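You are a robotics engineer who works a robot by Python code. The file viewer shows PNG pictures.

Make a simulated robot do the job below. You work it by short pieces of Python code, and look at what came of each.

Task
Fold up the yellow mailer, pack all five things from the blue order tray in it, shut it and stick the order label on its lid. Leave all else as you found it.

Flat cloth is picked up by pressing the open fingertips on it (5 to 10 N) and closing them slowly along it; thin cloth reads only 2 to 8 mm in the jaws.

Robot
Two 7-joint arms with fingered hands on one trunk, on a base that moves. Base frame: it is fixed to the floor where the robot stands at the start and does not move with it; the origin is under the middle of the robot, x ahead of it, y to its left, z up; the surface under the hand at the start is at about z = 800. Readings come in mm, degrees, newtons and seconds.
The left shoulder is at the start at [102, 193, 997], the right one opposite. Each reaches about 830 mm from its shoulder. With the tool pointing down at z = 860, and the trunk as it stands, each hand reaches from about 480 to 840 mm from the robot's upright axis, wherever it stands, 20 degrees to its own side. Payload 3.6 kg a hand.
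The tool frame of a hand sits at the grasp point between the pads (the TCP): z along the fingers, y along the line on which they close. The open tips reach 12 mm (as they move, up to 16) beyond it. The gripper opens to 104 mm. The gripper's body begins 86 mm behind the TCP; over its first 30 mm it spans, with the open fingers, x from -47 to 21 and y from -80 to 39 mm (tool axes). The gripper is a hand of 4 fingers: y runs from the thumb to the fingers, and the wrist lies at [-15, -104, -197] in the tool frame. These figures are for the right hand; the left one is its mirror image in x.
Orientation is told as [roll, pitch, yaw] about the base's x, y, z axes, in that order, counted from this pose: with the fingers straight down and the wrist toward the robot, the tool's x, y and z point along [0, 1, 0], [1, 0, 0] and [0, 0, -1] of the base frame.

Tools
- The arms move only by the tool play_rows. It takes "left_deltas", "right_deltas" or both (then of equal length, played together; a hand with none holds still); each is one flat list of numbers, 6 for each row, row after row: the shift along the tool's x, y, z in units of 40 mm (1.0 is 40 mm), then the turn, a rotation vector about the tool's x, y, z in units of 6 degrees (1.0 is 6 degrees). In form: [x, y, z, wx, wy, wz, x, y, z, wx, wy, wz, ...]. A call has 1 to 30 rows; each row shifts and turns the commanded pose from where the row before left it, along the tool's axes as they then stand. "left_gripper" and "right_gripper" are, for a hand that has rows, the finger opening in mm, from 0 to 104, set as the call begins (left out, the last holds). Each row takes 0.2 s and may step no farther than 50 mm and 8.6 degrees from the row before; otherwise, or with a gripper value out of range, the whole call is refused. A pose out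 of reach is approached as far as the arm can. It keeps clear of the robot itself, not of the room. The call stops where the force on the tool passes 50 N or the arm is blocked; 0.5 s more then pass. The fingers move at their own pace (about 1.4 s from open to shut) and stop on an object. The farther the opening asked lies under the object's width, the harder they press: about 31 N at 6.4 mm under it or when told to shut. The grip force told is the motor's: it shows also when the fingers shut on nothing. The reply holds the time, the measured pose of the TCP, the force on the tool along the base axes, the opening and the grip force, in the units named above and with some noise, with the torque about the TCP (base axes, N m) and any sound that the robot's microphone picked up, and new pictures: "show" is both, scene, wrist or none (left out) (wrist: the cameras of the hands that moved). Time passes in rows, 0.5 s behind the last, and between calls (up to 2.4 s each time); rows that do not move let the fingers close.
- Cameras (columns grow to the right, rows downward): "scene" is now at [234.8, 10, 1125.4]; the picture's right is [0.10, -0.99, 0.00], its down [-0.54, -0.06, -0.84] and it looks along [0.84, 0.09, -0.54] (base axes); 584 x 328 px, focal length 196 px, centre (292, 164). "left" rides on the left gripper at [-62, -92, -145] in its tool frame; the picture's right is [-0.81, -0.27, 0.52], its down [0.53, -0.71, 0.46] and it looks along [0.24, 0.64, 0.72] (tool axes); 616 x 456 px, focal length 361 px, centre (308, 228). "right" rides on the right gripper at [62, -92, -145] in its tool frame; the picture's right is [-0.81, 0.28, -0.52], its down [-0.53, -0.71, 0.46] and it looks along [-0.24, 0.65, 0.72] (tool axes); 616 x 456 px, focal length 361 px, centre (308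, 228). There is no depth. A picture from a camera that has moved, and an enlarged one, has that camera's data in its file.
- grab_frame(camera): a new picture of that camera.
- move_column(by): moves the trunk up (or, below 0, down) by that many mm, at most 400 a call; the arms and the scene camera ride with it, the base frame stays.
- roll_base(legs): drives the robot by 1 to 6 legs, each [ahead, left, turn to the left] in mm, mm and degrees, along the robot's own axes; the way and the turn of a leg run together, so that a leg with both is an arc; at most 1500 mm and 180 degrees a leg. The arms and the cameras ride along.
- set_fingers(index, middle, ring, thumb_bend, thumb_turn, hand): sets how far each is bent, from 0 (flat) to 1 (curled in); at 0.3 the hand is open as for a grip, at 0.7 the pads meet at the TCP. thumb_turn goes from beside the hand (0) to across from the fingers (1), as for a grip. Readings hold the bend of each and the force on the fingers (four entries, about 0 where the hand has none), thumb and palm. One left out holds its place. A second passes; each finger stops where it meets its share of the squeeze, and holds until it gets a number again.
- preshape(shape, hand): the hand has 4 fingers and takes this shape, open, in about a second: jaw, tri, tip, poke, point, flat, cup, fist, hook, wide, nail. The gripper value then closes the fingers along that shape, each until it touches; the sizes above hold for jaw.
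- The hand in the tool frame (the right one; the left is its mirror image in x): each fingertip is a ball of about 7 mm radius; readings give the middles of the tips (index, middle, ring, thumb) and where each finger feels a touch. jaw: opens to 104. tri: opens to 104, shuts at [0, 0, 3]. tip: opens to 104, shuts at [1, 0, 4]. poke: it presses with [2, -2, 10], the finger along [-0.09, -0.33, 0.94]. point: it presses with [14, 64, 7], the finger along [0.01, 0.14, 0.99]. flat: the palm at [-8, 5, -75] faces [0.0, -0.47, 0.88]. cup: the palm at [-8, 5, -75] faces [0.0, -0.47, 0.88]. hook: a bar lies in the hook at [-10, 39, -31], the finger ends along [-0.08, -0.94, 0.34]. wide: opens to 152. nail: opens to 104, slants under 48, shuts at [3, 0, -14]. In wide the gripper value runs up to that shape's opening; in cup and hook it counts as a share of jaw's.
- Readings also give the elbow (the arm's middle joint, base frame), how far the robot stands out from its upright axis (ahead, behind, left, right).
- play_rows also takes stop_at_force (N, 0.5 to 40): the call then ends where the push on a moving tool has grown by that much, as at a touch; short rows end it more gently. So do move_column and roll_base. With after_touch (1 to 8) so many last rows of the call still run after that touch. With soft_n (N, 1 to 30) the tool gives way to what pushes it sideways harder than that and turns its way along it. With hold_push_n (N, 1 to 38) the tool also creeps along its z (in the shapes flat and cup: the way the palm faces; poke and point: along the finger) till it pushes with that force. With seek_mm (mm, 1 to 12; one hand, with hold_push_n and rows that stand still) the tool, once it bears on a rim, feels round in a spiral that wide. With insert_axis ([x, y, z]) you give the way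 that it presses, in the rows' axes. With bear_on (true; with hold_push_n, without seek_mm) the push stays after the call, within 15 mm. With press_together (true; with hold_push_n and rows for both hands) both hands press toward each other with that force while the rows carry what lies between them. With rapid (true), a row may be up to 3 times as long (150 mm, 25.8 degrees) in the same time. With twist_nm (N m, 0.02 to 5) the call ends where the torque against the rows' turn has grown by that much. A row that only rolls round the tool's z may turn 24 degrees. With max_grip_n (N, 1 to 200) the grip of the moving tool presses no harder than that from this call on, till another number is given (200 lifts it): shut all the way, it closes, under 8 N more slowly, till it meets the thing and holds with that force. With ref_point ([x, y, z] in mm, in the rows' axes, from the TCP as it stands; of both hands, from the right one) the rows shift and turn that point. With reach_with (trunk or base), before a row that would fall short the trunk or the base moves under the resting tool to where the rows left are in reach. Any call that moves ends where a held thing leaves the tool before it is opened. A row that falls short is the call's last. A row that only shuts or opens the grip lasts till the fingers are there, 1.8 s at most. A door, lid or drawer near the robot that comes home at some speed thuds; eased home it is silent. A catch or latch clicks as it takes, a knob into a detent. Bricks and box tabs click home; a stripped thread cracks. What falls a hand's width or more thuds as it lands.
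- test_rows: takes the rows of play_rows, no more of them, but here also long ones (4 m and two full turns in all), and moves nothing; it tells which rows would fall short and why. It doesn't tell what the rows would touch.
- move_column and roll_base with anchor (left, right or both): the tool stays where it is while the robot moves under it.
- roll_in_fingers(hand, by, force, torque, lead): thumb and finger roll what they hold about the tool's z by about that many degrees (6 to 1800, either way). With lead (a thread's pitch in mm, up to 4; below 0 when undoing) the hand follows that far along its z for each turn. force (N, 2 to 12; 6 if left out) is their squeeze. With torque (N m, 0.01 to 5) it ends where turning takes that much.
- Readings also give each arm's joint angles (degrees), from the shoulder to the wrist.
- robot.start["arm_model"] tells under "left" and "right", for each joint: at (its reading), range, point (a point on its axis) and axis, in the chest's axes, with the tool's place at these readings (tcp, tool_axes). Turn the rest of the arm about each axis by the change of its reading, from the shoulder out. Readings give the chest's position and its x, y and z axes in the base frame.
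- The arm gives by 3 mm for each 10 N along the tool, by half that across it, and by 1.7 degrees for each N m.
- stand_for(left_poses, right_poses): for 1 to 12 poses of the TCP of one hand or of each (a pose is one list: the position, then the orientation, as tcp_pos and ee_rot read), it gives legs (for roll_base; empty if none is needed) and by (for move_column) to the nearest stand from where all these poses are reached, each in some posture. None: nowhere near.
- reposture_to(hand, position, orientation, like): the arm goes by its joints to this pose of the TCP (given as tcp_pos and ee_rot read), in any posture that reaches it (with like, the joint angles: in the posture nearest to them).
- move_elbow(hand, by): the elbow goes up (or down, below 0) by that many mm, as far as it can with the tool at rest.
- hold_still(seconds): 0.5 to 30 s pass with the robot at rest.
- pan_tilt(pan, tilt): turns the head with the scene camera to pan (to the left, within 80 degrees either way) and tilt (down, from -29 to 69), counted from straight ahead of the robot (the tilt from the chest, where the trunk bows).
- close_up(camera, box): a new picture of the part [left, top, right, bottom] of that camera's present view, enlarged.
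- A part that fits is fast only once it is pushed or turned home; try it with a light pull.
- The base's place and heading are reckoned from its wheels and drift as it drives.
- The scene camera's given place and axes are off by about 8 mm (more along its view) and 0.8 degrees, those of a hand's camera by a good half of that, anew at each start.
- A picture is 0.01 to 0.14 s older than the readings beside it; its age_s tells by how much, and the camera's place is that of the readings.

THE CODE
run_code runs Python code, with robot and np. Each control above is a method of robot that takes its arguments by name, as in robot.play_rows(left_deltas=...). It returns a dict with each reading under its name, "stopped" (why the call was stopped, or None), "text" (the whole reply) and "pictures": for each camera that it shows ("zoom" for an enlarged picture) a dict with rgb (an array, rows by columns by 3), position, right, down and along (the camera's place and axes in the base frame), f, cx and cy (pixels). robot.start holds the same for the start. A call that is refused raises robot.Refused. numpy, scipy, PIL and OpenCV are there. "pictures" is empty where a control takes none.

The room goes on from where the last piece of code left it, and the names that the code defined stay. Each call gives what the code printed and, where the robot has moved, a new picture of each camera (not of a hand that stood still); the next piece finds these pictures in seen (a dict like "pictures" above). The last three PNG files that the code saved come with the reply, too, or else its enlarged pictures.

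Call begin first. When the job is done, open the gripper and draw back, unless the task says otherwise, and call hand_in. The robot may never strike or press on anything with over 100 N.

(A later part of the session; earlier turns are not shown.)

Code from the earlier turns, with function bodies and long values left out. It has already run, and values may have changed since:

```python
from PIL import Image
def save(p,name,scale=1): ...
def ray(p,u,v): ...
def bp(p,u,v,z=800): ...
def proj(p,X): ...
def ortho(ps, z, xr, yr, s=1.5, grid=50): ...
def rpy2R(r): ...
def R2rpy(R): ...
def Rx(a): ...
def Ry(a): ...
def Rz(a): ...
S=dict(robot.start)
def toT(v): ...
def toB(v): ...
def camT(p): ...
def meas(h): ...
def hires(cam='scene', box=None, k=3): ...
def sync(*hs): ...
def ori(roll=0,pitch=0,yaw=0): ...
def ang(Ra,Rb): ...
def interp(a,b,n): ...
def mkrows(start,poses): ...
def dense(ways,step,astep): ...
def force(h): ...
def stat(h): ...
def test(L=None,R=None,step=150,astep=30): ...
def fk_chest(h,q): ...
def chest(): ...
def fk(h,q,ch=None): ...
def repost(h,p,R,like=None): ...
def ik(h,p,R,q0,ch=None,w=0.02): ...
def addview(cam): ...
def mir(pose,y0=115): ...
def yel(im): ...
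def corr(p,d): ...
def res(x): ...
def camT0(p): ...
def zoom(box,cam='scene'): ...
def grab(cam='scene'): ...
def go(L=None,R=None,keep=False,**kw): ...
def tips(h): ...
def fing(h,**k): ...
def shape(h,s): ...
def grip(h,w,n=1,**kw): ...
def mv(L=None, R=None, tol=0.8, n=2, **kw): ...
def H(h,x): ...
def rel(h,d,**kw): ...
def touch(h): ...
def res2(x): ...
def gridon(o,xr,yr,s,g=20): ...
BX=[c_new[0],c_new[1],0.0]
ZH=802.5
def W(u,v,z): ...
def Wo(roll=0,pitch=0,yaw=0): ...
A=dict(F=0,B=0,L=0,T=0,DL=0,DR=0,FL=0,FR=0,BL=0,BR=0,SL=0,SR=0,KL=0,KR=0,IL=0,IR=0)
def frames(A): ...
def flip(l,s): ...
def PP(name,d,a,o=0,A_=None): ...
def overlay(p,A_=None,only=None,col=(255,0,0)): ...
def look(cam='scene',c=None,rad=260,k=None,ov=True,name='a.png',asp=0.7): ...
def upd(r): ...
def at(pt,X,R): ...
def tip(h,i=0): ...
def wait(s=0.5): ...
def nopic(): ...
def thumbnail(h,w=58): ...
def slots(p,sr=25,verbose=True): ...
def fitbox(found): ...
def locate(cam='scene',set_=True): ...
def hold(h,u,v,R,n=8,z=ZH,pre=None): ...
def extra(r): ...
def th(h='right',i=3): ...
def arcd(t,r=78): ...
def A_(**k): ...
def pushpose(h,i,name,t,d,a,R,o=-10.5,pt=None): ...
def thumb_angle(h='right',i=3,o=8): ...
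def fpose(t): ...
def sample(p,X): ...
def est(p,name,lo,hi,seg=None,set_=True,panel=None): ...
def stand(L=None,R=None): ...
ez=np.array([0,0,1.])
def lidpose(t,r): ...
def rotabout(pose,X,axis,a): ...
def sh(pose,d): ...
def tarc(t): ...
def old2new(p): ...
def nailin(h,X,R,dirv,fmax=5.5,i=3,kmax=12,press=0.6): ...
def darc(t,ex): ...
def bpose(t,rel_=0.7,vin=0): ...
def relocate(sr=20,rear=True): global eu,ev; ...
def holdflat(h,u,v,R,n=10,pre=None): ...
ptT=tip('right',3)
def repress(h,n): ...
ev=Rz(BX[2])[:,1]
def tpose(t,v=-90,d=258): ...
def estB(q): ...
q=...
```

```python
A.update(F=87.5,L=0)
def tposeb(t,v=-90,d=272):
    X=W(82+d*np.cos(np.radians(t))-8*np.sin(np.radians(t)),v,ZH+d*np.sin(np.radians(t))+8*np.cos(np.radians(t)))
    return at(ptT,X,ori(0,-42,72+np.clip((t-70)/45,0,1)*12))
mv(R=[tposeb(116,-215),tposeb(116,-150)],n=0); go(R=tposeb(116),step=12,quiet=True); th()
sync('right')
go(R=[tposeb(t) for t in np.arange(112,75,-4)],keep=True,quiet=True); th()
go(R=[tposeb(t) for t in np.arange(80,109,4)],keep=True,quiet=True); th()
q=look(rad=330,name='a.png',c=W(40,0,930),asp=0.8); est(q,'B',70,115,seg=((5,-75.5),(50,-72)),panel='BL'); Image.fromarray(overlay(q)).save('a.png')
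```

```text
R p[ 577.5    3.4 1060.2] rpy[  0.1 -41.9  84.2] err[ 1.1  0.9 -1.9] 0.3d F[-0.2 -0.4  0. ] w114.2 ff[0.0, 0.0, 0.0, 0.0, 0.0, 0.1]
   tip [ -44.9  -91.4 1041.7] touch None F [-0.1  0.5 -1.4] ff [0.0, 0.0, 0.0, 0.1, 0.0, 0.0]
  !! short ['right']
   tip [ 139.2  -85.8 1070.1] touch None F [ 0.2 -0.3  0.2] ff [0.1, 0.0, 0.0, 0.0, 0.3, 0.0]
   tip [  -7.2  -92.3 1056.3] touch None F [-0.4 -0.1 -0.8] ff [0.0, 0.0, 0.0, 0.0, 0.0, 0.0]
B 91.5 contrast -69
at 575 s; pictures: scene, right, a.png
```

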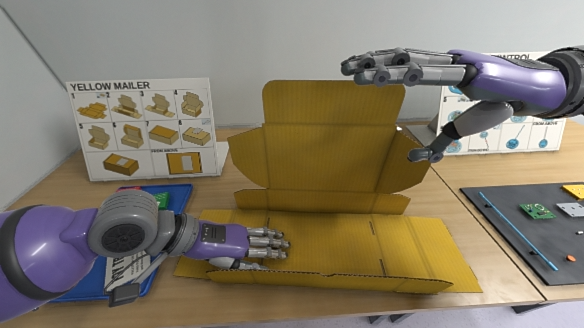

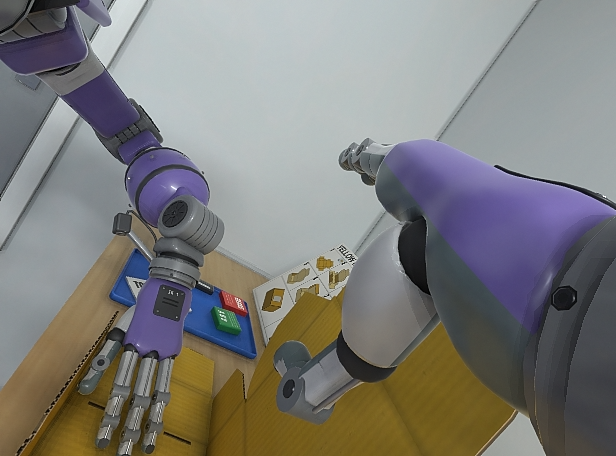

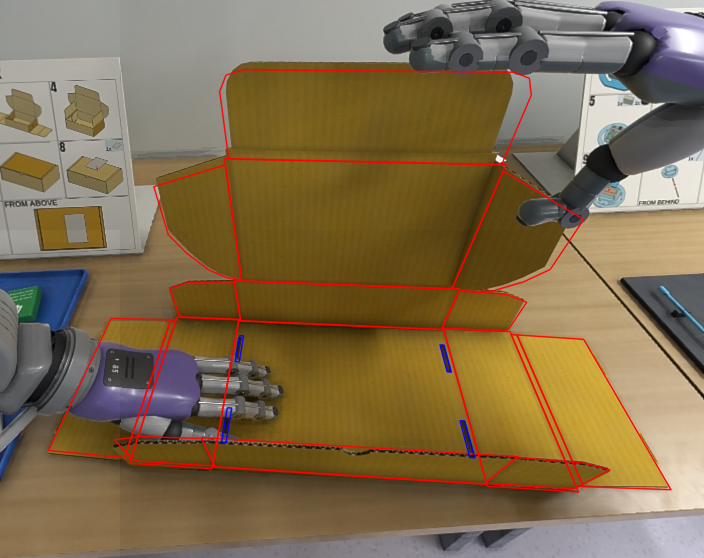

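```python
sync('right')
go(R=[tposeb(t) for t in np.arange(104,69,-4.25)],keep=True,quiet=True); th()
go(R=[tposeb(t) for t in np.arange(75,106,5)]+[tposeb(105,-200)],quiet=True)
mv(R=(W(0,-330,990),Wo(0,-25,82)),n=0)
shape('right','point'); wait(1.5); print(S['right_fingertips'])
q=look(rad=330,name='a.png',c=W(40,0,930),asp=0.8); est(q,'B',70,115,seg=((5,-75.5),(50,-72)),panel='BL'); A['L']=-5
ptP=tip('right',0)
def earpose(name,t,yaw,d=56,z=42,pitch=-18,pt=None):
    sg={'FL':1,'FR':-1,'BL':-1,'BR':1}[name]
    return at(ptP if pt is None else pt,PP(name,d,sg*z,-9.5,A_(**{name:t})),Wo(0,pitch,yaw))
print(PP('BR',56,42,-9.5,A_(BR=-15)),PP('BR',56,42,-9.5,A_(BR=120)))
e0=earpose('BR',-12,86)
print(test(R=[sh(e0,-50*ev+60*ez),e0]+[earpose('BR',t,86-t*0.1) for t in(30,60,90,125)]))
mv(R=[sh(e0,-55*ev+60*ez),sh(e0,-45*ev),e0],n=1)
q=look(rad=300,name='a.png',c=W(40,-120,880))
```

```text
tip [ 168.1  -86.1 1057.9] touch None F [-0.2  0.7  0. ] ff [0.1, 0.1, 0.0, 0.0, 0.0, 0.0]
  !! short ['right']
R p[ 596.2 -212.5  987.1] rpy[  0.  -25.4  75.9] err[-2.4  0.1 -2.9] 0.4d F[ 0.6 -0.1  0.1] w114.0 ff[0.1, 0.1, 0.0, 0.0, 0.0, 0.0]
[[12.6, 59.2, 3.4], [-8.3, -7.1, -58.2], [-25.3, -10.8, -63.8], [18.1, 31.1, -26.4]]
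B 89.5 contrast -63
[720.2 -69.2 844.3] [651.2   9.9 845. ]
every row is in reach
right fingertips at the last pose, as now bent (base frame): [[639.0, -125.0, 844.0], [610.0, -204.0, 881.0], [621.0, -217.0, 885.0], [614.0, -151.0, 863.0]]
  !! short ['right']
R p[ 720.8 -127.7  828.8] rpy[ -0.1 -18.2  79.9] err[ 0.9  1.1 -0.5] 0.3d F[-0.2  1.2  0.2] w0.0 ff[0.0, 0.0, 0.0, 0.0, 0.0, 0.1]
at 588 s; pictures: scene, right, a.png
```

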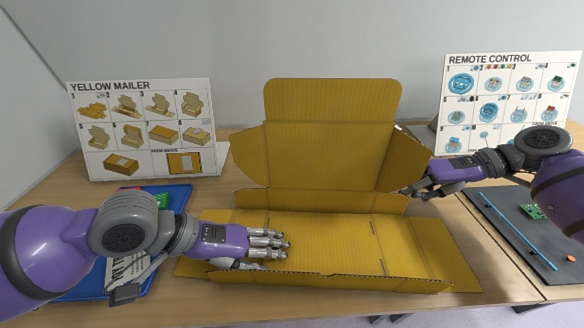

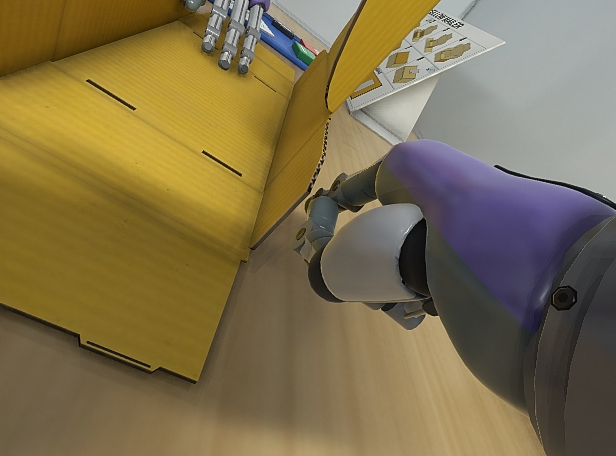

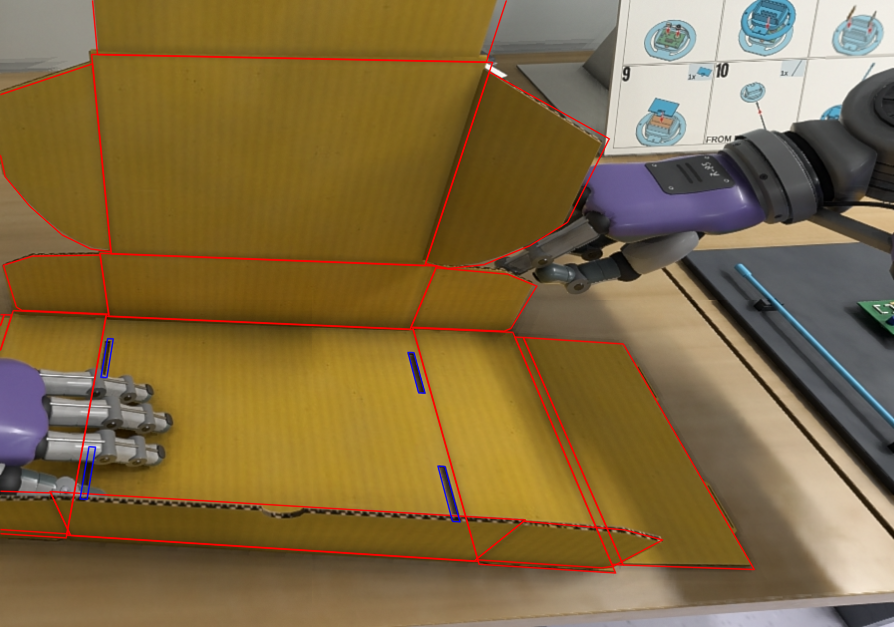

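```python
sync('right')
for t0,t1 in((-6,48),(54,96),(102,126)):
    go(R=[earpose('BR',t,86-max(t,0)*0.1) for t in np.arange(t0,t1+.1,6)],keep=True,quiet=True); print(t1,end=''); th('right',0)
wait(1.5)
A['BR']=125
q=look(rad=220,name='b.png',c=W(20,-100,850))
go(R=[earpose('BR',t,76) for t in np.arange(118,60,-8)],keep=True,quiet=True); th('right',0)
rel('right',-45*ev+15*ez,quiet=True)
A['BR']=90
q=look(rad=220,name='a.png',c=W(20,-100,850))
```

```text
48   tip [  48.4 -163.9  851.3] touch [[17.8, 67.5, 4.1], None, None, None] F [ 4.  -3.3  4.3] ff [5.5, 0.0, 0.0, 0.0, 0.0, 0.0]
96   tip [  22.8 -123.8  849.8] touch [[22.5, 61.4, 2.9], None, None, [17.1, 9.0, -19.1]] F [ 0.  -3.4  2.8] ff [1.9, 0.0, 0.0, 0.0, 3.4, 0.0]
126   tip [ 30.2 -95.2 854.2] touch [None, None, None, [17.8, 6.6, -19.4]] F [-1.7 -1.8  7.4] ff [0.1, 0.0, 0.0, 0.0, 7.1, 0.0]
   tip [  35.9 -154.2  852. ] touch [[17.9, 60.9, 2.9], None, None, None] F [0.9 0.4 1. ] ff [1.1, 0.0, 0.1, 0.0, 0.1, 0.0]
at 599 s; pictures: scene, right, b.png, a.png
```

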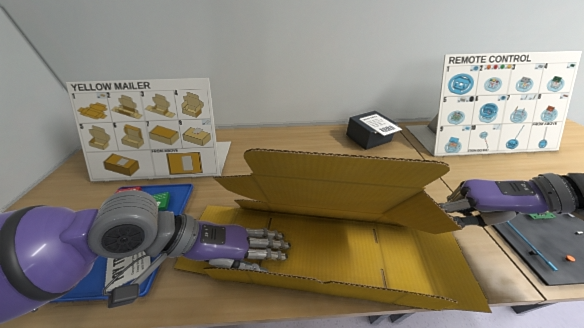

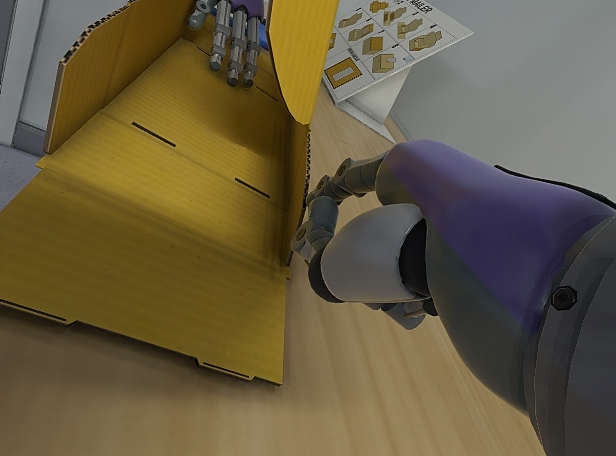

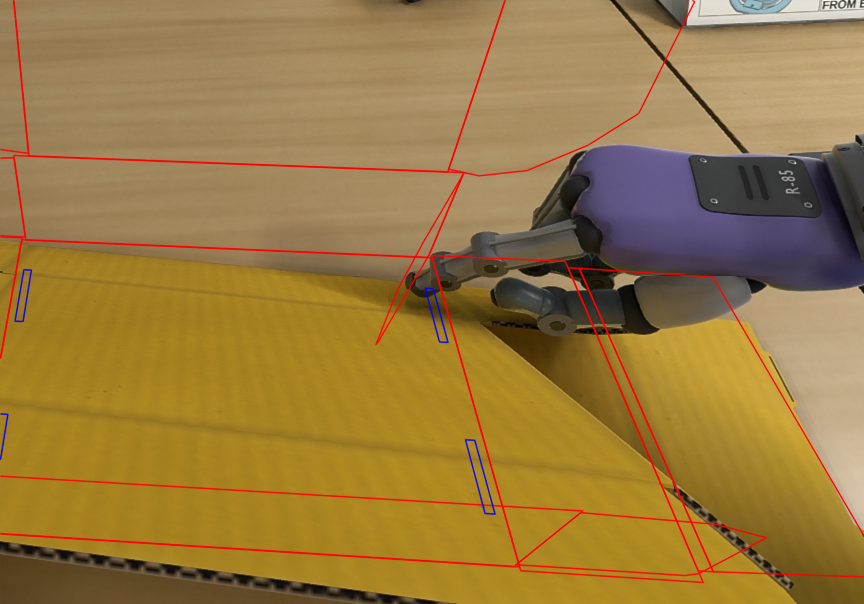

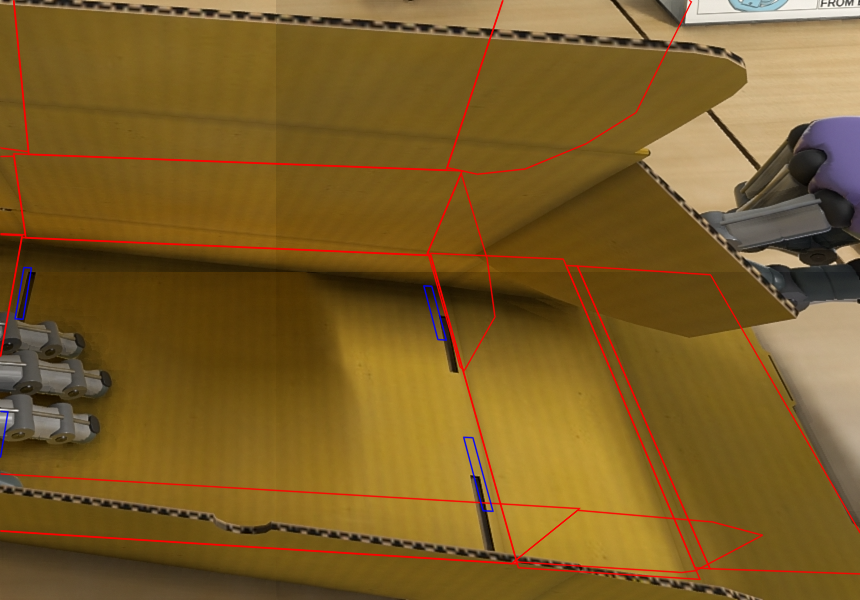

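```python
rel('right',[-20,-50,60],quiet=True)
BX[:]=[BX[0]-12,BX[1]-5,-10.5]
q=look('scene',c=W(0,0,800),rad=200,ov=False); f=slots(q,sr=20); BX[:]=fitbox(f); print(BX); eu=Rz(BX[2])[:,0]; ev=Rz(BX[2])[:,1]
A.update(B=116,BR=10,L=0)
q=look('right',c=W(0,-100,850),rad=300,name='b.png')
q=look(rad=330,name='a.png',c=W(0,0,880),asp=0.8); print(stat('left'))
```

```text
1 1 0.48 [0.8 8. ]
1 -1 0.93 [2.8 6. ]
-1 1 0.29 [-1.8  7.5]
-1 -1 0.78 [1.  5.5]
[np.float64(621.8440282017094), np.float64(116.51101261446276), np.float64(-9.976030397548707)]
L p[600.5 291.9 784.1] rpy[  1.3  -1.8 -79.8] err[ 1.1 -2.1  5.6] 2.9d F[-4.3  1.4 14.2] w95.8 ff[0.1, 14.2, 0.1, 0.1, 0.0, 0.0]
at 600 s; pictures: scene, right, b.png, a.png
```

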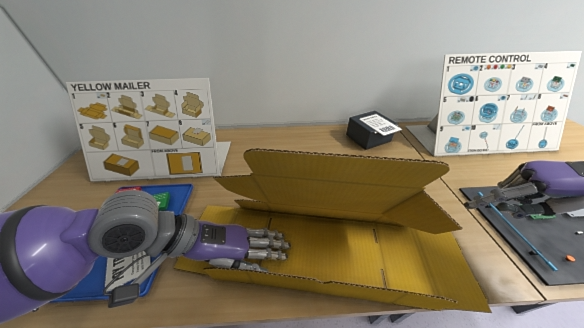

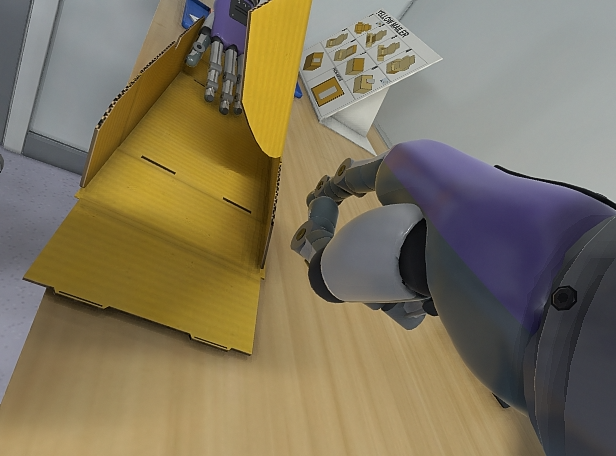

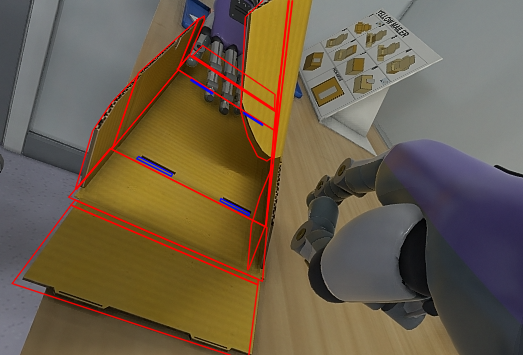

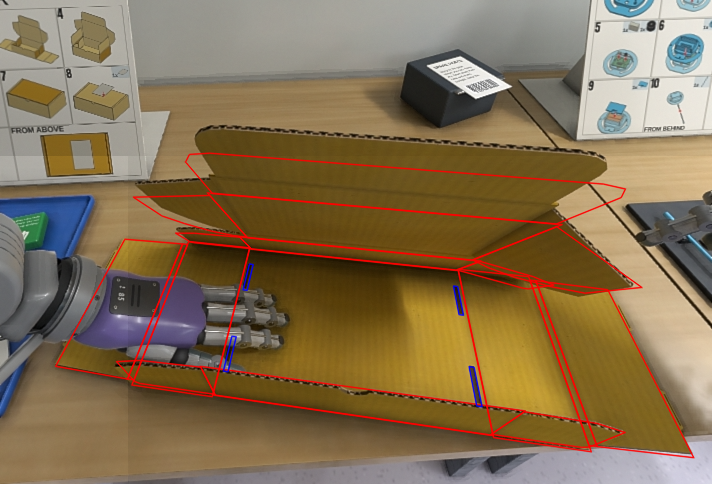

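```python
p,R=meas('left')
go(L=[(p+[0,0,22],R),(p+[10,110,40],R),(p+[0,130,150],R)],step=15,quiet=True)
shape('left','point'); wait(1)
mv(L=([560,360,960],ori(0,0,-35)),R=([560,-130,960],ori(0,0,35)),n=0)
r=upd(robot.roll_base(legs=[[-95,-62,-1.7]],anchor='both')); print(extra(r),S['robot x, y, heading'],chest()[0]); sync()
upd(robot.pan_tilt(pan=0,tilt=45))
relocate()
ptL=tip('left',0); ptP=tip('right',0); print(ptL,ptP)
RL=ori(0,-5,-25); RR=ori(0,-5,25)
a=[W(-112,100,815),W(-112,-100,815)]
print(a)
mv(L=[at(ptL,a[0]+[-15,0,100],RL),at(ptL,a[0],RL)],R=[at(ptP,a[1]+[-15,0,100],RR),at(ptP,a[1],RR)],n=1)
q=look(rad=330,name='a.png',c=W(0,0,880),asp=0.8)
```

```text
!! short ['left']
  >> left hand out of reach, approached as far as the arm can: row 5 (row 5: joint 4 at its end (1 is at the shoulder); short by 5.0 mm and 2.0 degrees)
  !! short ['left', 'right']
L p[575.  379.9 950.3] rpy[  0.2   0.4 -50.1] err[15.  19.9 -9.7] 15.1d F[0.4 0.2 0.1] w0.0 ff[0.0, 0.1, 0.1, 0.0, 0.0, 0.0]
R p[ 577.7 -151.4  943.1] rpy[ 1.  -4.9 44.7] err[ 17.7 -21.4 -16.9] 10.9d F[ 0.   0.4 -0.2] w0.0 ff[0.0, 0.0, 0.0, 0.0, 0.0, 0.0]
 [150.3, 87.3, -12.3] [ 193.2  117.1 1119.7]
1 1 0.64 [0.2 2.2]
1 -1 0.86 [0.2 0.2]
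-1 1 0.5 [2. 2.]
-1 -1 0.44 [16.2 -2.5]
[622.1 116.8 -10. ]
[-13.9  62.2   0.4] [14.6 61.8 -0.4]
[array([529.1, 234.7, 815. ]), array([494.5,  37.7, 815. ])]
  >> right hand out of reach, approached as far as the arm can: row 3 (row 3: joint 4 at its end (1 is at the shoulder); short by 6.0 mm and 1.0 degrees)
  !! short ['left', 'right']
L p[525.5 333.8 933.8] rpy[  0.3  -2.  -39.5] err[ 46.7  60.3 123.8] 14.8d F[-0.  -0.4  0.7] w0.0 ff[0.0, 0.1, 0.1, 0.1, 0.0, 0.1]
R p[515.4 -91.1 931.8] rpy[ 0.8 -5.3 36.7] err[ 70.5 -89.6 122.6] 11.8d F[ 0.  -0.2 -0.7] w0.0 ff[0.0, 0.0, 0.0, 0.1, 0.0, 0.0]
at 613 s; pictures: scene, right, left, a.png
```

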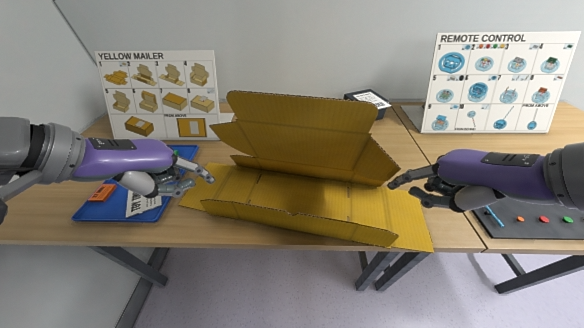

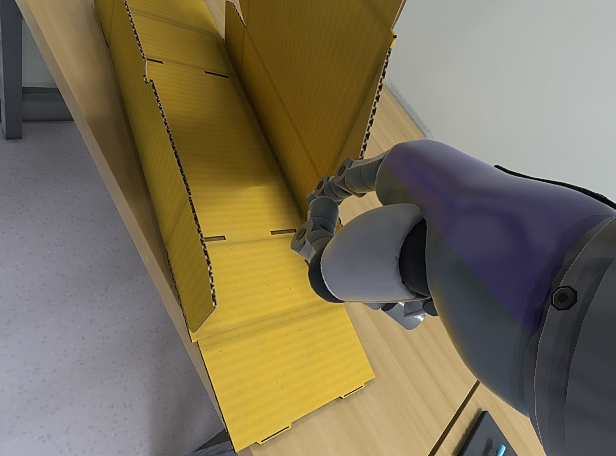

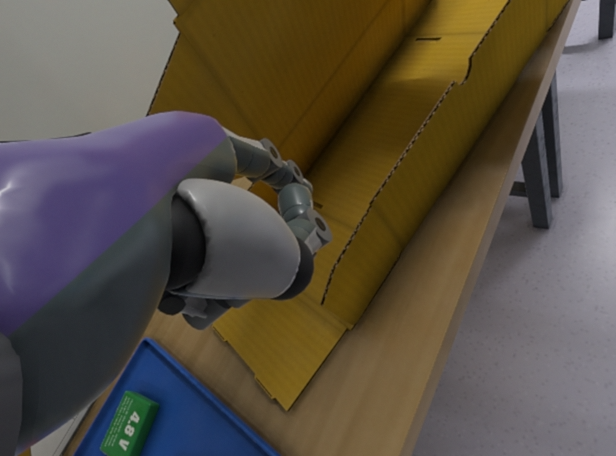

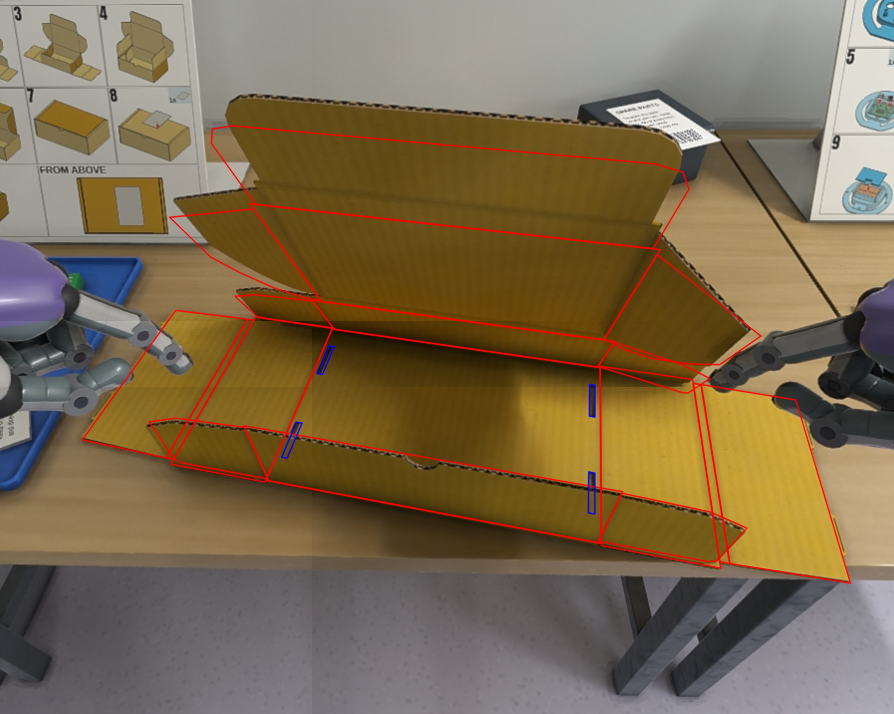

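```python
r=upd(robot.roll_base(legs=[[-130,0,0]],anchor='both')); print(extra(r),S['robot x, y, heading'],chest()[0]); sync()
relocate()
RL=ori(0,-5,-25); RR=ori(0,-5,25)
a=[W(-104,100,814),W(-104,-100,814)]
mv(L=[at(ptL,a[0]+[-15,10,110],RL),at(ptL,a[0],RL)],R=[at(ptP,a[1]+[-15,-10,110],RR),at(ptP,a[1],RR)],n=1)
tgt=655-82-3-7.5
r=go(L=at(ptL,[tgt,216,814],RL),R=at(ptP,[tgt,16,814],RR),step=4,stop_at_force=4)
th('left',0); th('right',0)
pl,_=meas('left'); pr,_=meas('right')
go(L=[(pl+[-20,0,0],RL),(pl+[-30,60,130],RL)],R=[(pr+[-20,0,0],RR),(pr+[-30,-60,130],RR)],quiet=True)
BX[:]=[655,116,0]; relocate()
A.update(B=113,L=-3,BR=0)
q=look(rad=330,name='a.png',c=W(0,0,880),asp=0.8)
```

```text
[22.5, 113.5, -12.4] [  58.5  116.5 1119.1]
1 1 0.67 [-0.5  0.2]
1 -1 0.94 [-1.2 -1.5]
-1 1 0.08 [ 17. -18.]
-1 -1 0.38 [ -5.2 -11.5]
[620.8 115.3 -10. ]
L p[485.8 269.2 808.2] rpy[  0.1  -4.9 -25. ] err[ 0.3 -1.3 -0.8] 0.1d F[-0.1 -0.4  0.7] w0.0 ff[0.1, 0.0, 0.0, 0.0, 0.0, 0.0]
R p[451.1  -3.9 808.2] rpy[ 0.  -4.7 25.1] err[-0.4  0.6 -0. ] 0.3d F[ 0.4  0.2 -0.1] w0.0 ff[0.0, 0.1, 0.0, 0.0, 0.0, 0.1]
L p[512.  254.9 811.3] rpy[ -0.4  -5.2 -25. ] err[-0.2  0.1  2.3] 0.4d F[-0.   0.2  0. ] w0.0 ff[0.0, 0.1, 0.0, 0.0, 0.1, 0.0]
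R p[513.  -22.7 807.4] rpy[ 0.2 -5.1 24.9] err[ 0.1  0.5 -0.8] 0.2d F[0.1 0.  0. ] w0.0 ff[0.3, 0.1, 0.0, 0.0, 0.0, 0.0]
   tip [-75.1  89.1 816.6] touch None F [-0.   0.2  0. ] ff [0.0, 0.1, 0.0, 0.0, 0.1, 0.0]
   tip [ -38.3 -106.8  813.1] touch None F [0.1 0.  0. ] ff [0.3, 0.1, 0.0, 0.0, 0.0, 0.0]
  !! short ['right']
1 1 0.92 [ 0.8 -0.8]
1 -1 0.93 [ 1.5 -2.8]
-1 1 0.23 [17. 16.]
-1 -1 0.09 [ -3.2 -18. ]
[656.1 114.1   0.2]
at 624 s; pictures: scene, right, left, a.png
```

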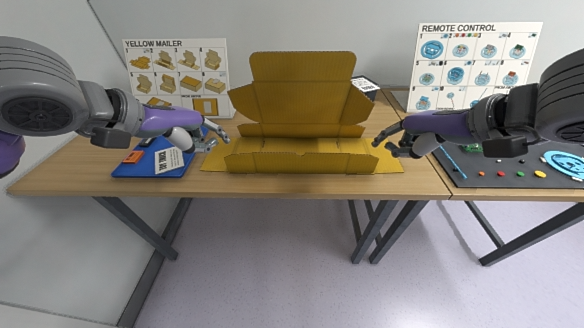

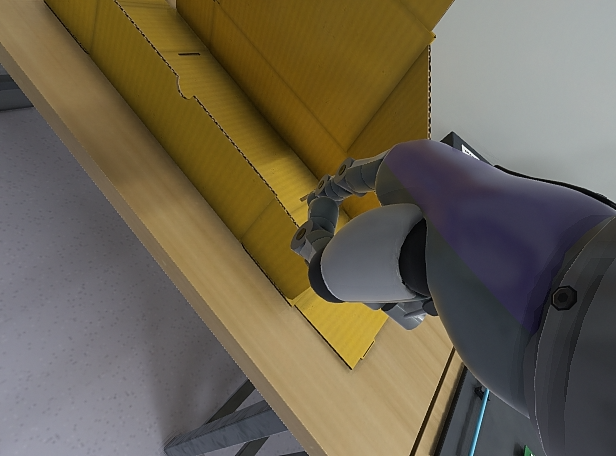

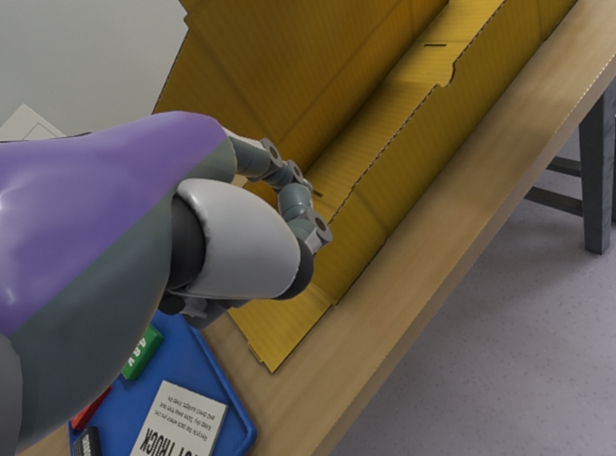

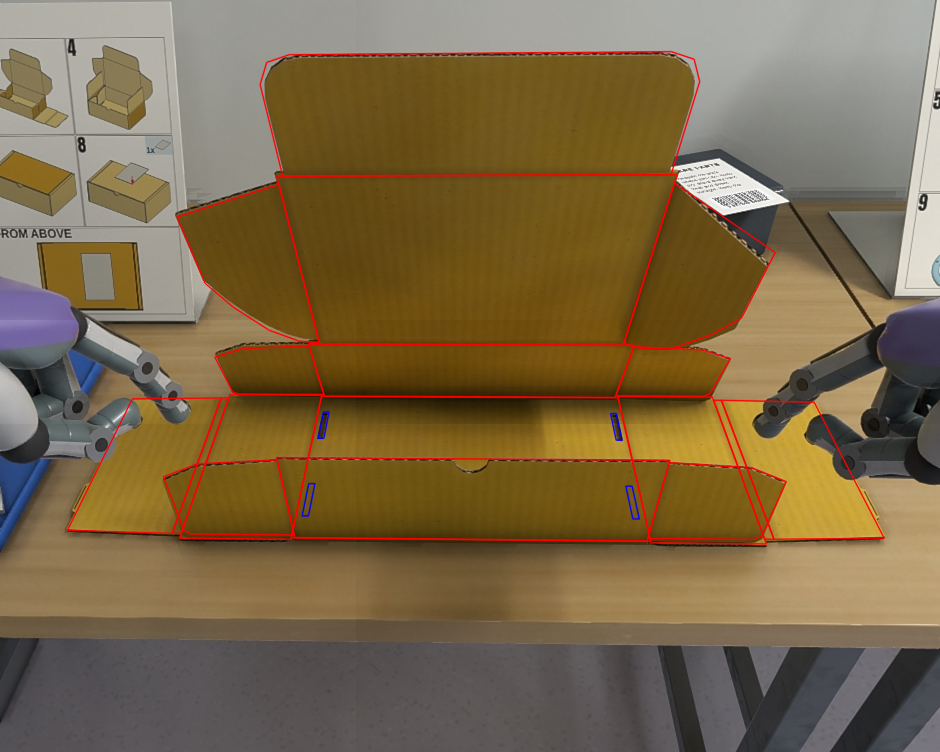

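```python
mv(L=([520,270,960],ori(0,5,-30)),R=([560,-90,960],ori(0,-20,35)),n=0)
r=upd(robot.roll_base(legs=[[60,0,0]])); 
r=upd(robot.roll_base(legs=[[70,0,0]],anchor='both')); print(extra(r),S['robot x, y, heading'],chest()[0]); sync()
relocate()
hold('left',-10,30,Wo(0,5,-35),n=14,pre=W(-40,40,930))
ptP=tip('right',0)
def lpush(t,d=190,v=-60):
    X=W(82+d*np.cos(np.radians(t))-7*np.sin(np.radians(t)),v,ZH+d*np.sin(np.radians(t))+7*np.cos(np.radians(t)))
    return at(ptP,X,Wo(0,-45,35))
print(test(R=[lpush(t) for t in(122,100,80,62)]))
mv(R=lpush(120),n=0)
sync('right')
go(R=[lpush(t) for t in np.arange(116,61,-4.5)],keep=True,quiet=True); th('right',0)
go(R=[lpush(t) for t in np.arange(68,112,5)],quiet=True)
q=look(rad=330,name='a.png',c=W(40,0,930),asp=0.8); est(q,'B',70,115,seg=((5,75.5),(50,72)),panel='BR'); est(q,'F',75,100);Image.fromarray(overlay(q)).save('a.png')
```

```text
L p[521.8 270.3 959.3] rpy[ -0.1   5.2 -29.9] err[ 1.8  0.3 -0.7] 0.2d F[-0.3  0.3 -1.1] w0.0 ff[0.1, 0.1, 0.0, 0.0, 0.0, 0.0]
R p[560.1 -92.5 961. ] rpy[ -0.1 -20.   35.3] err[ 0.1 -2.5  1. ] 0.3d F[-0.5 -0.   0.1] w0.0 ff[0.0, 0.0, 0.0, 0.0, 0.0, 0.0]
 [146.0, 86.1, -12.6] [ 188.3  115.6 1119.4]
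1 1 0.94 [0.8 1.2]
1 -1 0.95 [ 0.5 -0.8]
-1 1 0.11 [ 3.  17.8]
-1 -1 0.13 [17.  -4.5]
[656.8 114.4   0.1]
L p[604.  190.9 832.4] rpy[  0.2   4.6 -35. ] err[ 0.2 -0.4  2.6] 0.5d F[-0.6  0.9 -0.8] w0.0 ff[0.0, 0.0, 0.0, 0.0, 0.1, 0.0]
  >> stopped in row 11 (left hand): FORCE
L p[602.9 191.6 812.2] rpy[ -0.2   3.  -34.9] err[ 0.6  0.  -2. ] 1.6d F[-2.9  4.2 13.6] w96.3 ff[13.4, 0.1, 0.1, 0.0, 0.5, 0.0]
[645.9 144.  809.2]
every row is in reach
right fingertips at the last pose, as now bent (base frame): [[816.0, -120.0, 972.0], [742.0, -177.0, 963.0], [743.0, -194.0, 965.0], [776.0, -133.0, 968.0]]
R p[609.6  16.8 917.3] rpy[ -0.2 -45.1  35.2] err[ 0.6 -0.2 -1.2] 0.2d F[ 0.9  0.1 -0.6] w0.0 ff[0.0, 0.0, 0.1, 0.0, 0.0, 0.0]
   tip [166.  -62.9 970.7] touch [[9.8, 68.8, 4.9], None, None, None] F [-0.6  0.1  0.3] ff [0.2, 0.0, 0.0, 0.0, 0.0, 0.0]
  !! short ['right']
B 79.0 contrast -12
F 87.0 contrast -62
at 646 s; pictures: scene, right, left, a.png
```

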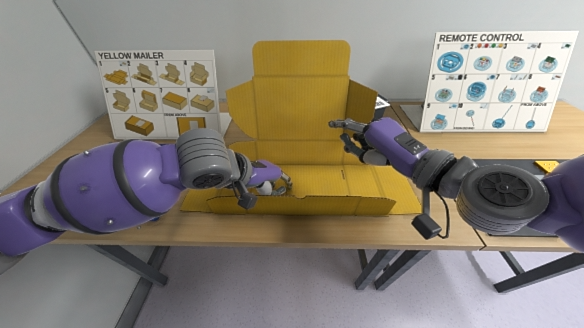

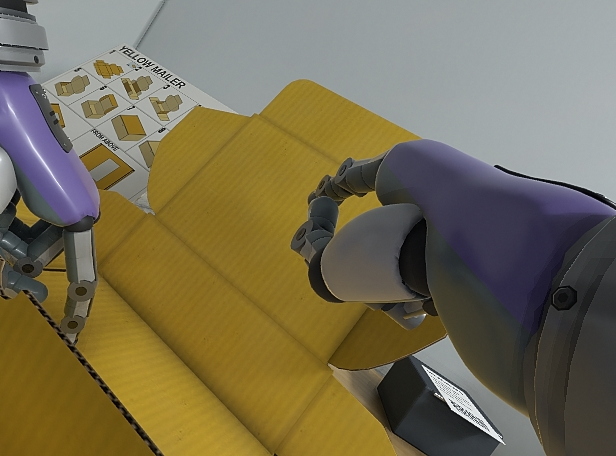

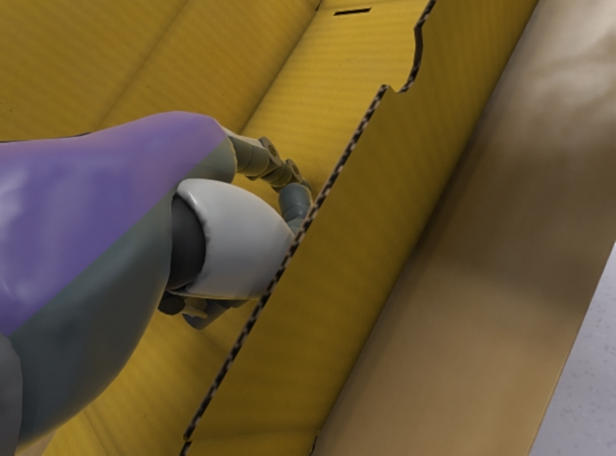

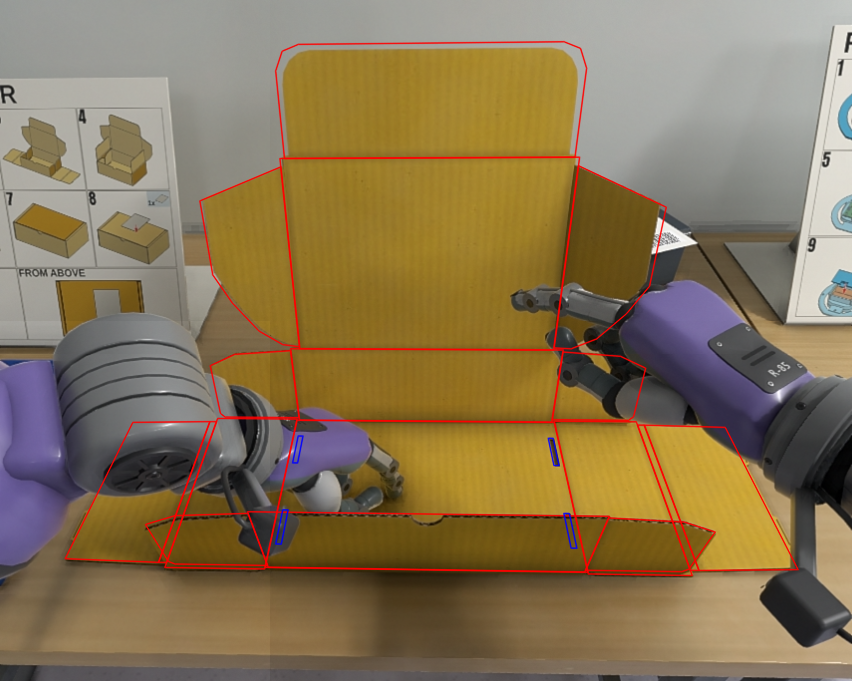

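```python
A.update(B=82,L=-5)
def earpose(h,name,t,yaw,roll=0,d=63,z=14,pitch=-3):
    sg={'FL':1,'FR':-1,'BL':-1,'BR':1}[name]
    return at(tip(h,0),PP(name,d,sg*z,-9.0,A_(**{name:t})),Wo(roll,pitch,yaw))
def brp(t):
    s=np.clip(t,0,125); return earpose('right','BR',t,92-s*0.17,roll=max(0,14-s*0.3))
e0=brp(-12)
print(test(R=[sh(e0,-70*ev+120*ez-60*eu),sh(e0,-50*ev+20*ez),e0]+[brp(t) for t in(30,60,90,125)]))
mv(R=[(W(0,-260,950),Wo(0,-20,60)),sh(e0,-70*ev+100*ez-30*eu),sh(e0,-45*ev+10*ez),e0],n=1)
sync('right')
for t0,t1 in((-6,18),(24,48)):
    r=go(R=[brp(t) for t in np.arange(t0,t1+.1,6)],keep=True,quiet=True,stop_at_force=3.5); print(t1,end=''); th('right',0)
    if r['stopped']: break
A['BR']=t1
q=look(rad=200,name='a.png',c=W(20,-100,850))
q=look('right',rad=200,name='b.png',c=W(50,-150,830))
```

```text
right hand would fall short: row 3, 4, 5, 6 (row 3: joint 2 at its end (1 is at the shoulder); short by 21.0 mm and 7.0 degrees; another posture of the arm reaches the last pose; with reach_with the robot looks for a place from which the rows are in reach)
right fingertips at the last pose, as now bent (base frame): [[675.0, -123.0, 822.0], [657.0, -197.0, 876.0], [669.0, -208.0, 881.0], [654.0, -150.0, 847.0]]
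  >> right hand out of reach, approached as far as the arm can: row 11 (row 11: joint 2 at its end (1 is at the shoulder); short by 14.0 mm and 5.0 degrees)
  !! short ['right']
R p[ 724.7 -183.4  917.9] rpy[ 8.9 -7.2 83.1] err[-53.8 -53.9 111.6] 11.5d F[ 0.6  0.2 -0.1] w0.0 ff[0.1, 0.0, 0.1, 0.0, 0.0, 0.0]
  >> right hand out of reach, approached as far as the arm can: row 1 (row 1: joint 2 at its end (1 is at the shoulder); short by 29.0 mm and 3.0 degrees)
  !! short ['right']
18   tip [  63.3 -234.5  925.2] touch None F [ 0.2 -1.5 -0.4] ff [0.0, 0.0, 0.0, 0.0, 0.1, 0.0]
  >> right hand out of reach, approached as far as the arm can: row 4 (row 4: joint 1, 2 at its end (1 is at the shoulder); short by 30.0 mm and 2.0 degrees)
  !! short ['right']
48   tip [  66.  -195.7  844.9] touch None F [ 0.3  0.5 -0.5] ff [0.1, 0.0, 0.1, 0.0, 0.0, 0.0]
at 653 s; pictures: scene, right, left, a.png, b.png
```

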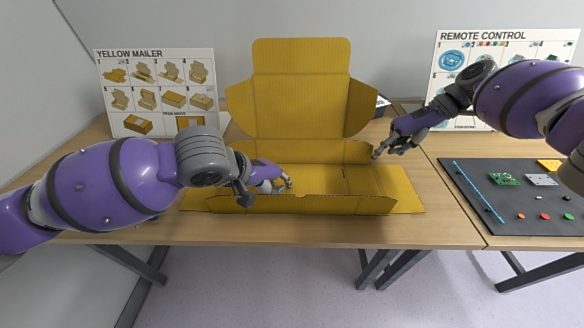

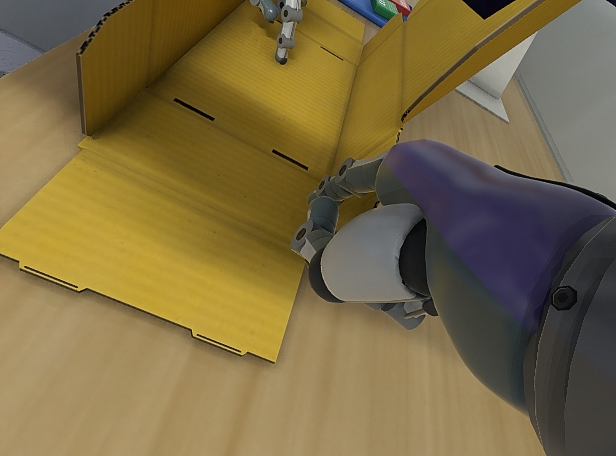

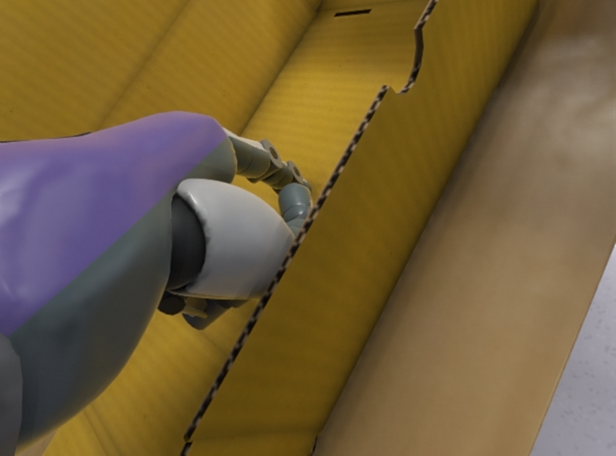

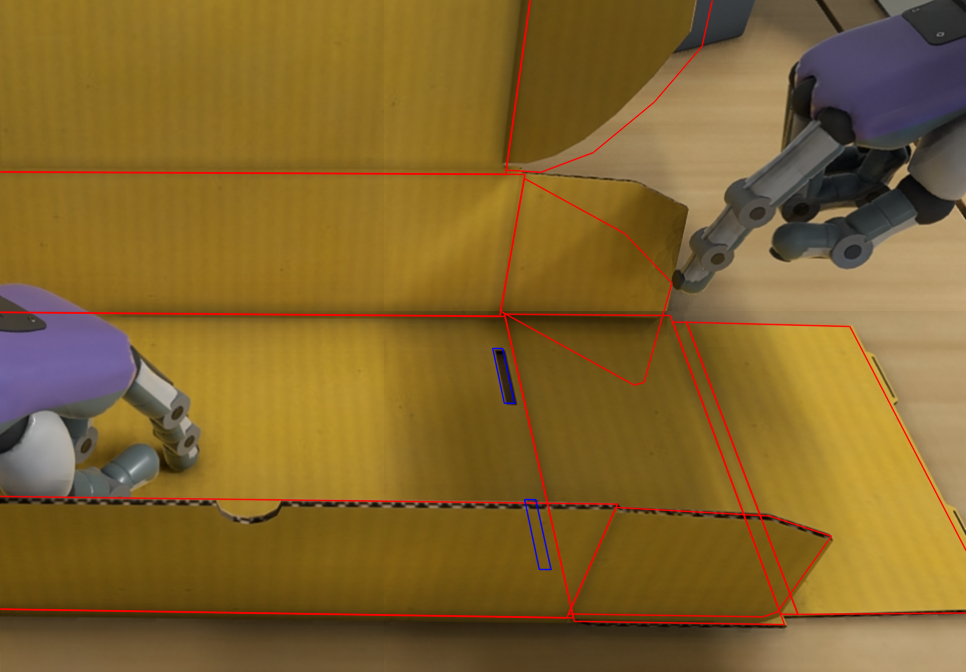

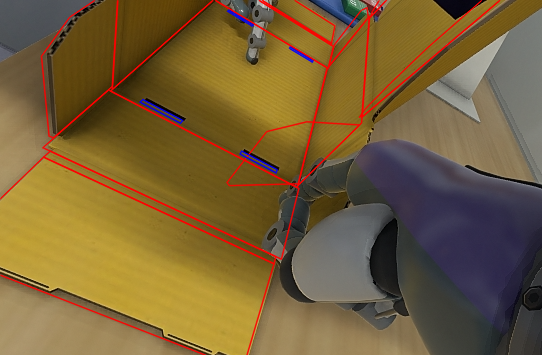

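```python
print(S['right_joint angles'],S['left_joint angles'])
class Short(Exception): pass
_go2=go
def go(*a,ok=False,**k):
    r=_go2(*a,**k)
    if not ok and ('out of reach' in r['text'] or (r['stopped'] and 'stop_at_force' not in k and 'twist_nm' not in k)): raise Short(str(r['stopped'])+extra(r))
    return r
def must(**k):
    t=test(**k)
    if not t.startswith('every row'): raise Short(t)
rel('right',[-30,-50,110],quiet=True,ok=True)
print(S['right_joint angles'])
def unflip(h):
    q=[60,90,-7,116,75,-75,54]; p,R,_,_=fk(h,q); print(p,R2rpy(R))
    assert p[2]>950 and p[0]<720
    repost(h,p,R,like=q)
unflip('right')
tg=(W(-20,-300,960),Wo(0,-5,60)); q_,e=ik('right',*tg,[100,55,-50,100,80,-65,0]); print(q_,e)
repost('right',*tg,like=q_)
```

```text
[-64.6, 146.7, 87.0, 31.6, -46.0, 88.3, 89.7] [89.6, 47.2, -69.1, 121.9, 49.3, -69.3, 37.0]
[-48.7, 135.2, 77.4, 44.2, -39.8, 94.3, 95.7]
[ 611.7 -287.8 1022.4] [ 11.4  -2.7 -24. ]
R p[ 611.4 -286.7 1022.6] rpy[ 11.5  -2.8 -23.8] err[-0.4  1.2  0.2] 0.2d F[ 1.  -0.3  0.7] w0.0 ff[0.0, 0.1, 0.1, 0.0, 0.1, 0.0] [58.2, 90.3, -6.2, 116.1, 74.9, -73.9, 54.2] 
[ 91.   69.7 -42.1  95.6 107.5 -76.1 -39.2] 0.012093195059005489
R p[ 637.5 -186.9  959.7] rpy[ 0.  -4.8 60.4] err[ 0.1 -1.3 -0.3] 0.3d F[ 0.3 -0.   0.9] w0.0 ff[0.1, 0.1, 0.0, 0.0, 0.1, 0.1] [88.8, 68.4, -38.4, 95.5, 106.0, -77.9, -38.8]
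at 661 s; pictures: scene, right, left
```

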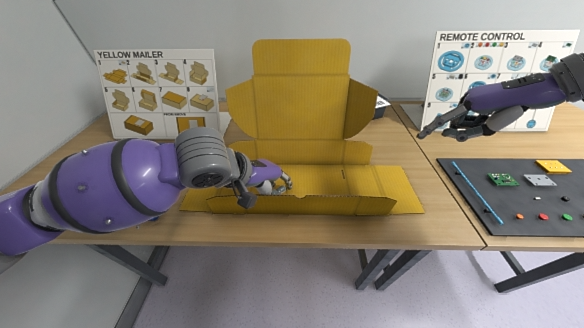

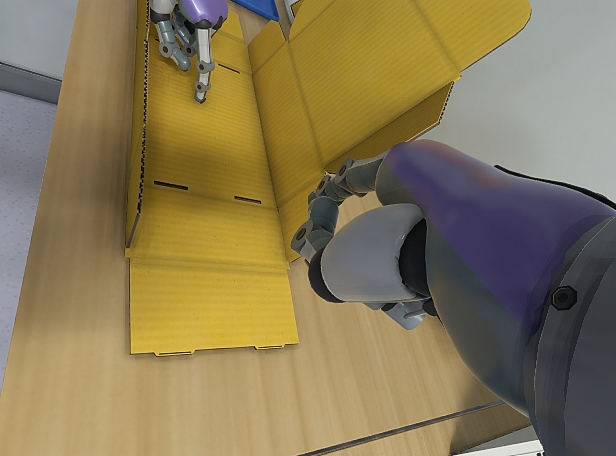

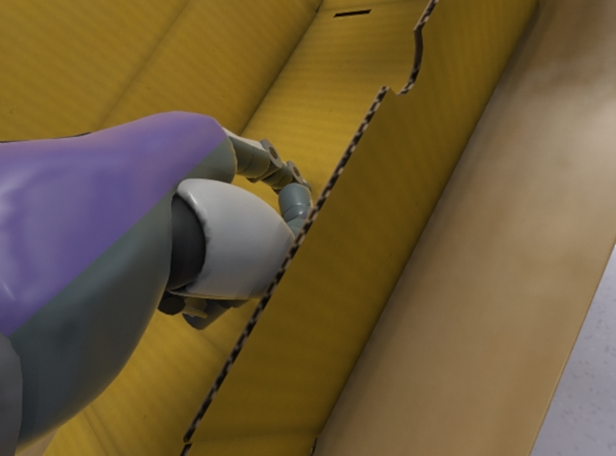

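```python
A['BR']=0
def brp(t):
    s=np.clip(t,0,125); return earpose('right','BR',t,88-s*0.14,roll=max(0,14-s*0.3),pitch=-6)
e0=brp(-12)
way=[sh(e0,-70*ev+100*ez-30*eu),sh(e0,-45*ev+10*ez),e0]
t_=test(R=way+[brp(t) for t in(30,60,90,125)]); print(t_)
if not t_.startswith('every'):
    r=upd(robot.roll_base(legs=[[50,-20,0]],anchor='both')); print(extra(r),chest()[0]); sync(); repress('left',12); relocate()
    e0=brp(-12); way=[sh(e0,-70*ev+100*ez-30*eu),sh(e0,-45*ev+10*ez),e0]
must(R=way+[brp(t) for t in(30,60,90,125)])
mv(R=way,n=1)
sync('right')
for t0,t1 in((-6,18),(24,48)):
    r=go(R=[brp(t) for t in np.arange(t0,t1+.1,6)],keep=True,quiet=True,stop_at_force=3.5); print(t1,end=''); th('right',0)
    if r['stopped']: break
A['BR']=t1
q=look(rad=200,name='a.png',c=W(20,-100,850))
q=look('right',rad=200,name='b.png',c=W(50,-150,830))
```

```text
right hand would fall short: row 2, 3, 4, 5 (row 2: the arm is stretched; short by 28.0 mm and 7.0 degrees; another posture of the arm reaches the last pose; with reach_with the robot looks for a place from which the rows are in reach)
right fingertips at the last pose, as now bent (base frame): [[673.0, -125.0, 825.0], [652.0, -201.0, 875.0], [664.0, -212.0, 880.0], [651.0, -152.0, 848.0]]
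 [ 238.8   94.  1115.1]
L p[603.  189.  811.7] rpy[ -0.2   2.5 -34.9] err[0. 0. 0.] 0.0d F[ 0.9  1.3 13.1] w0.1 ff[13.5, 0.1, 0.1, 0.0, 0.0, 0.1]
1 1 1.0 [12.5  5.2]
1 -1 0.97 [-0.2 -1. ]
-1 1 0.29 [17.   0.5]
-1 -1 0.41 [ 1. -1.]
[662.9 118.8  -2.9]
Traceback (most recent call last):
  File "code78", line 11, in <module>
    must(R=way+[brp(t) for t in(30,60,90,125)])
    ~~~~^^^^^^^^^^^^^^^^^^^^^^^^^^^^^^^^^^^^^^^
  File "code77", line 11, in must
    if not t.startswith('every row'): raise Short(t)
                                      ^^^^^^^^^^^^^^
Short: right hand would fall short: row 2 (row 2: the arm is stretched; short by 22.0 mm and 0.0 degrees; another posture of the arm reaches the last pose; with reach_with the robot looks for a place from which the rows are in reach)
right fingertips at the last pose, as now bent (base frame): [[674.0, -121.0, 825.0], [650.0, -196.0, 875.0], [661.0, -208.0, 880.0], [651.0, -147.0, 848.0]]
at 663 s; pictures: scene, left, a.png
```

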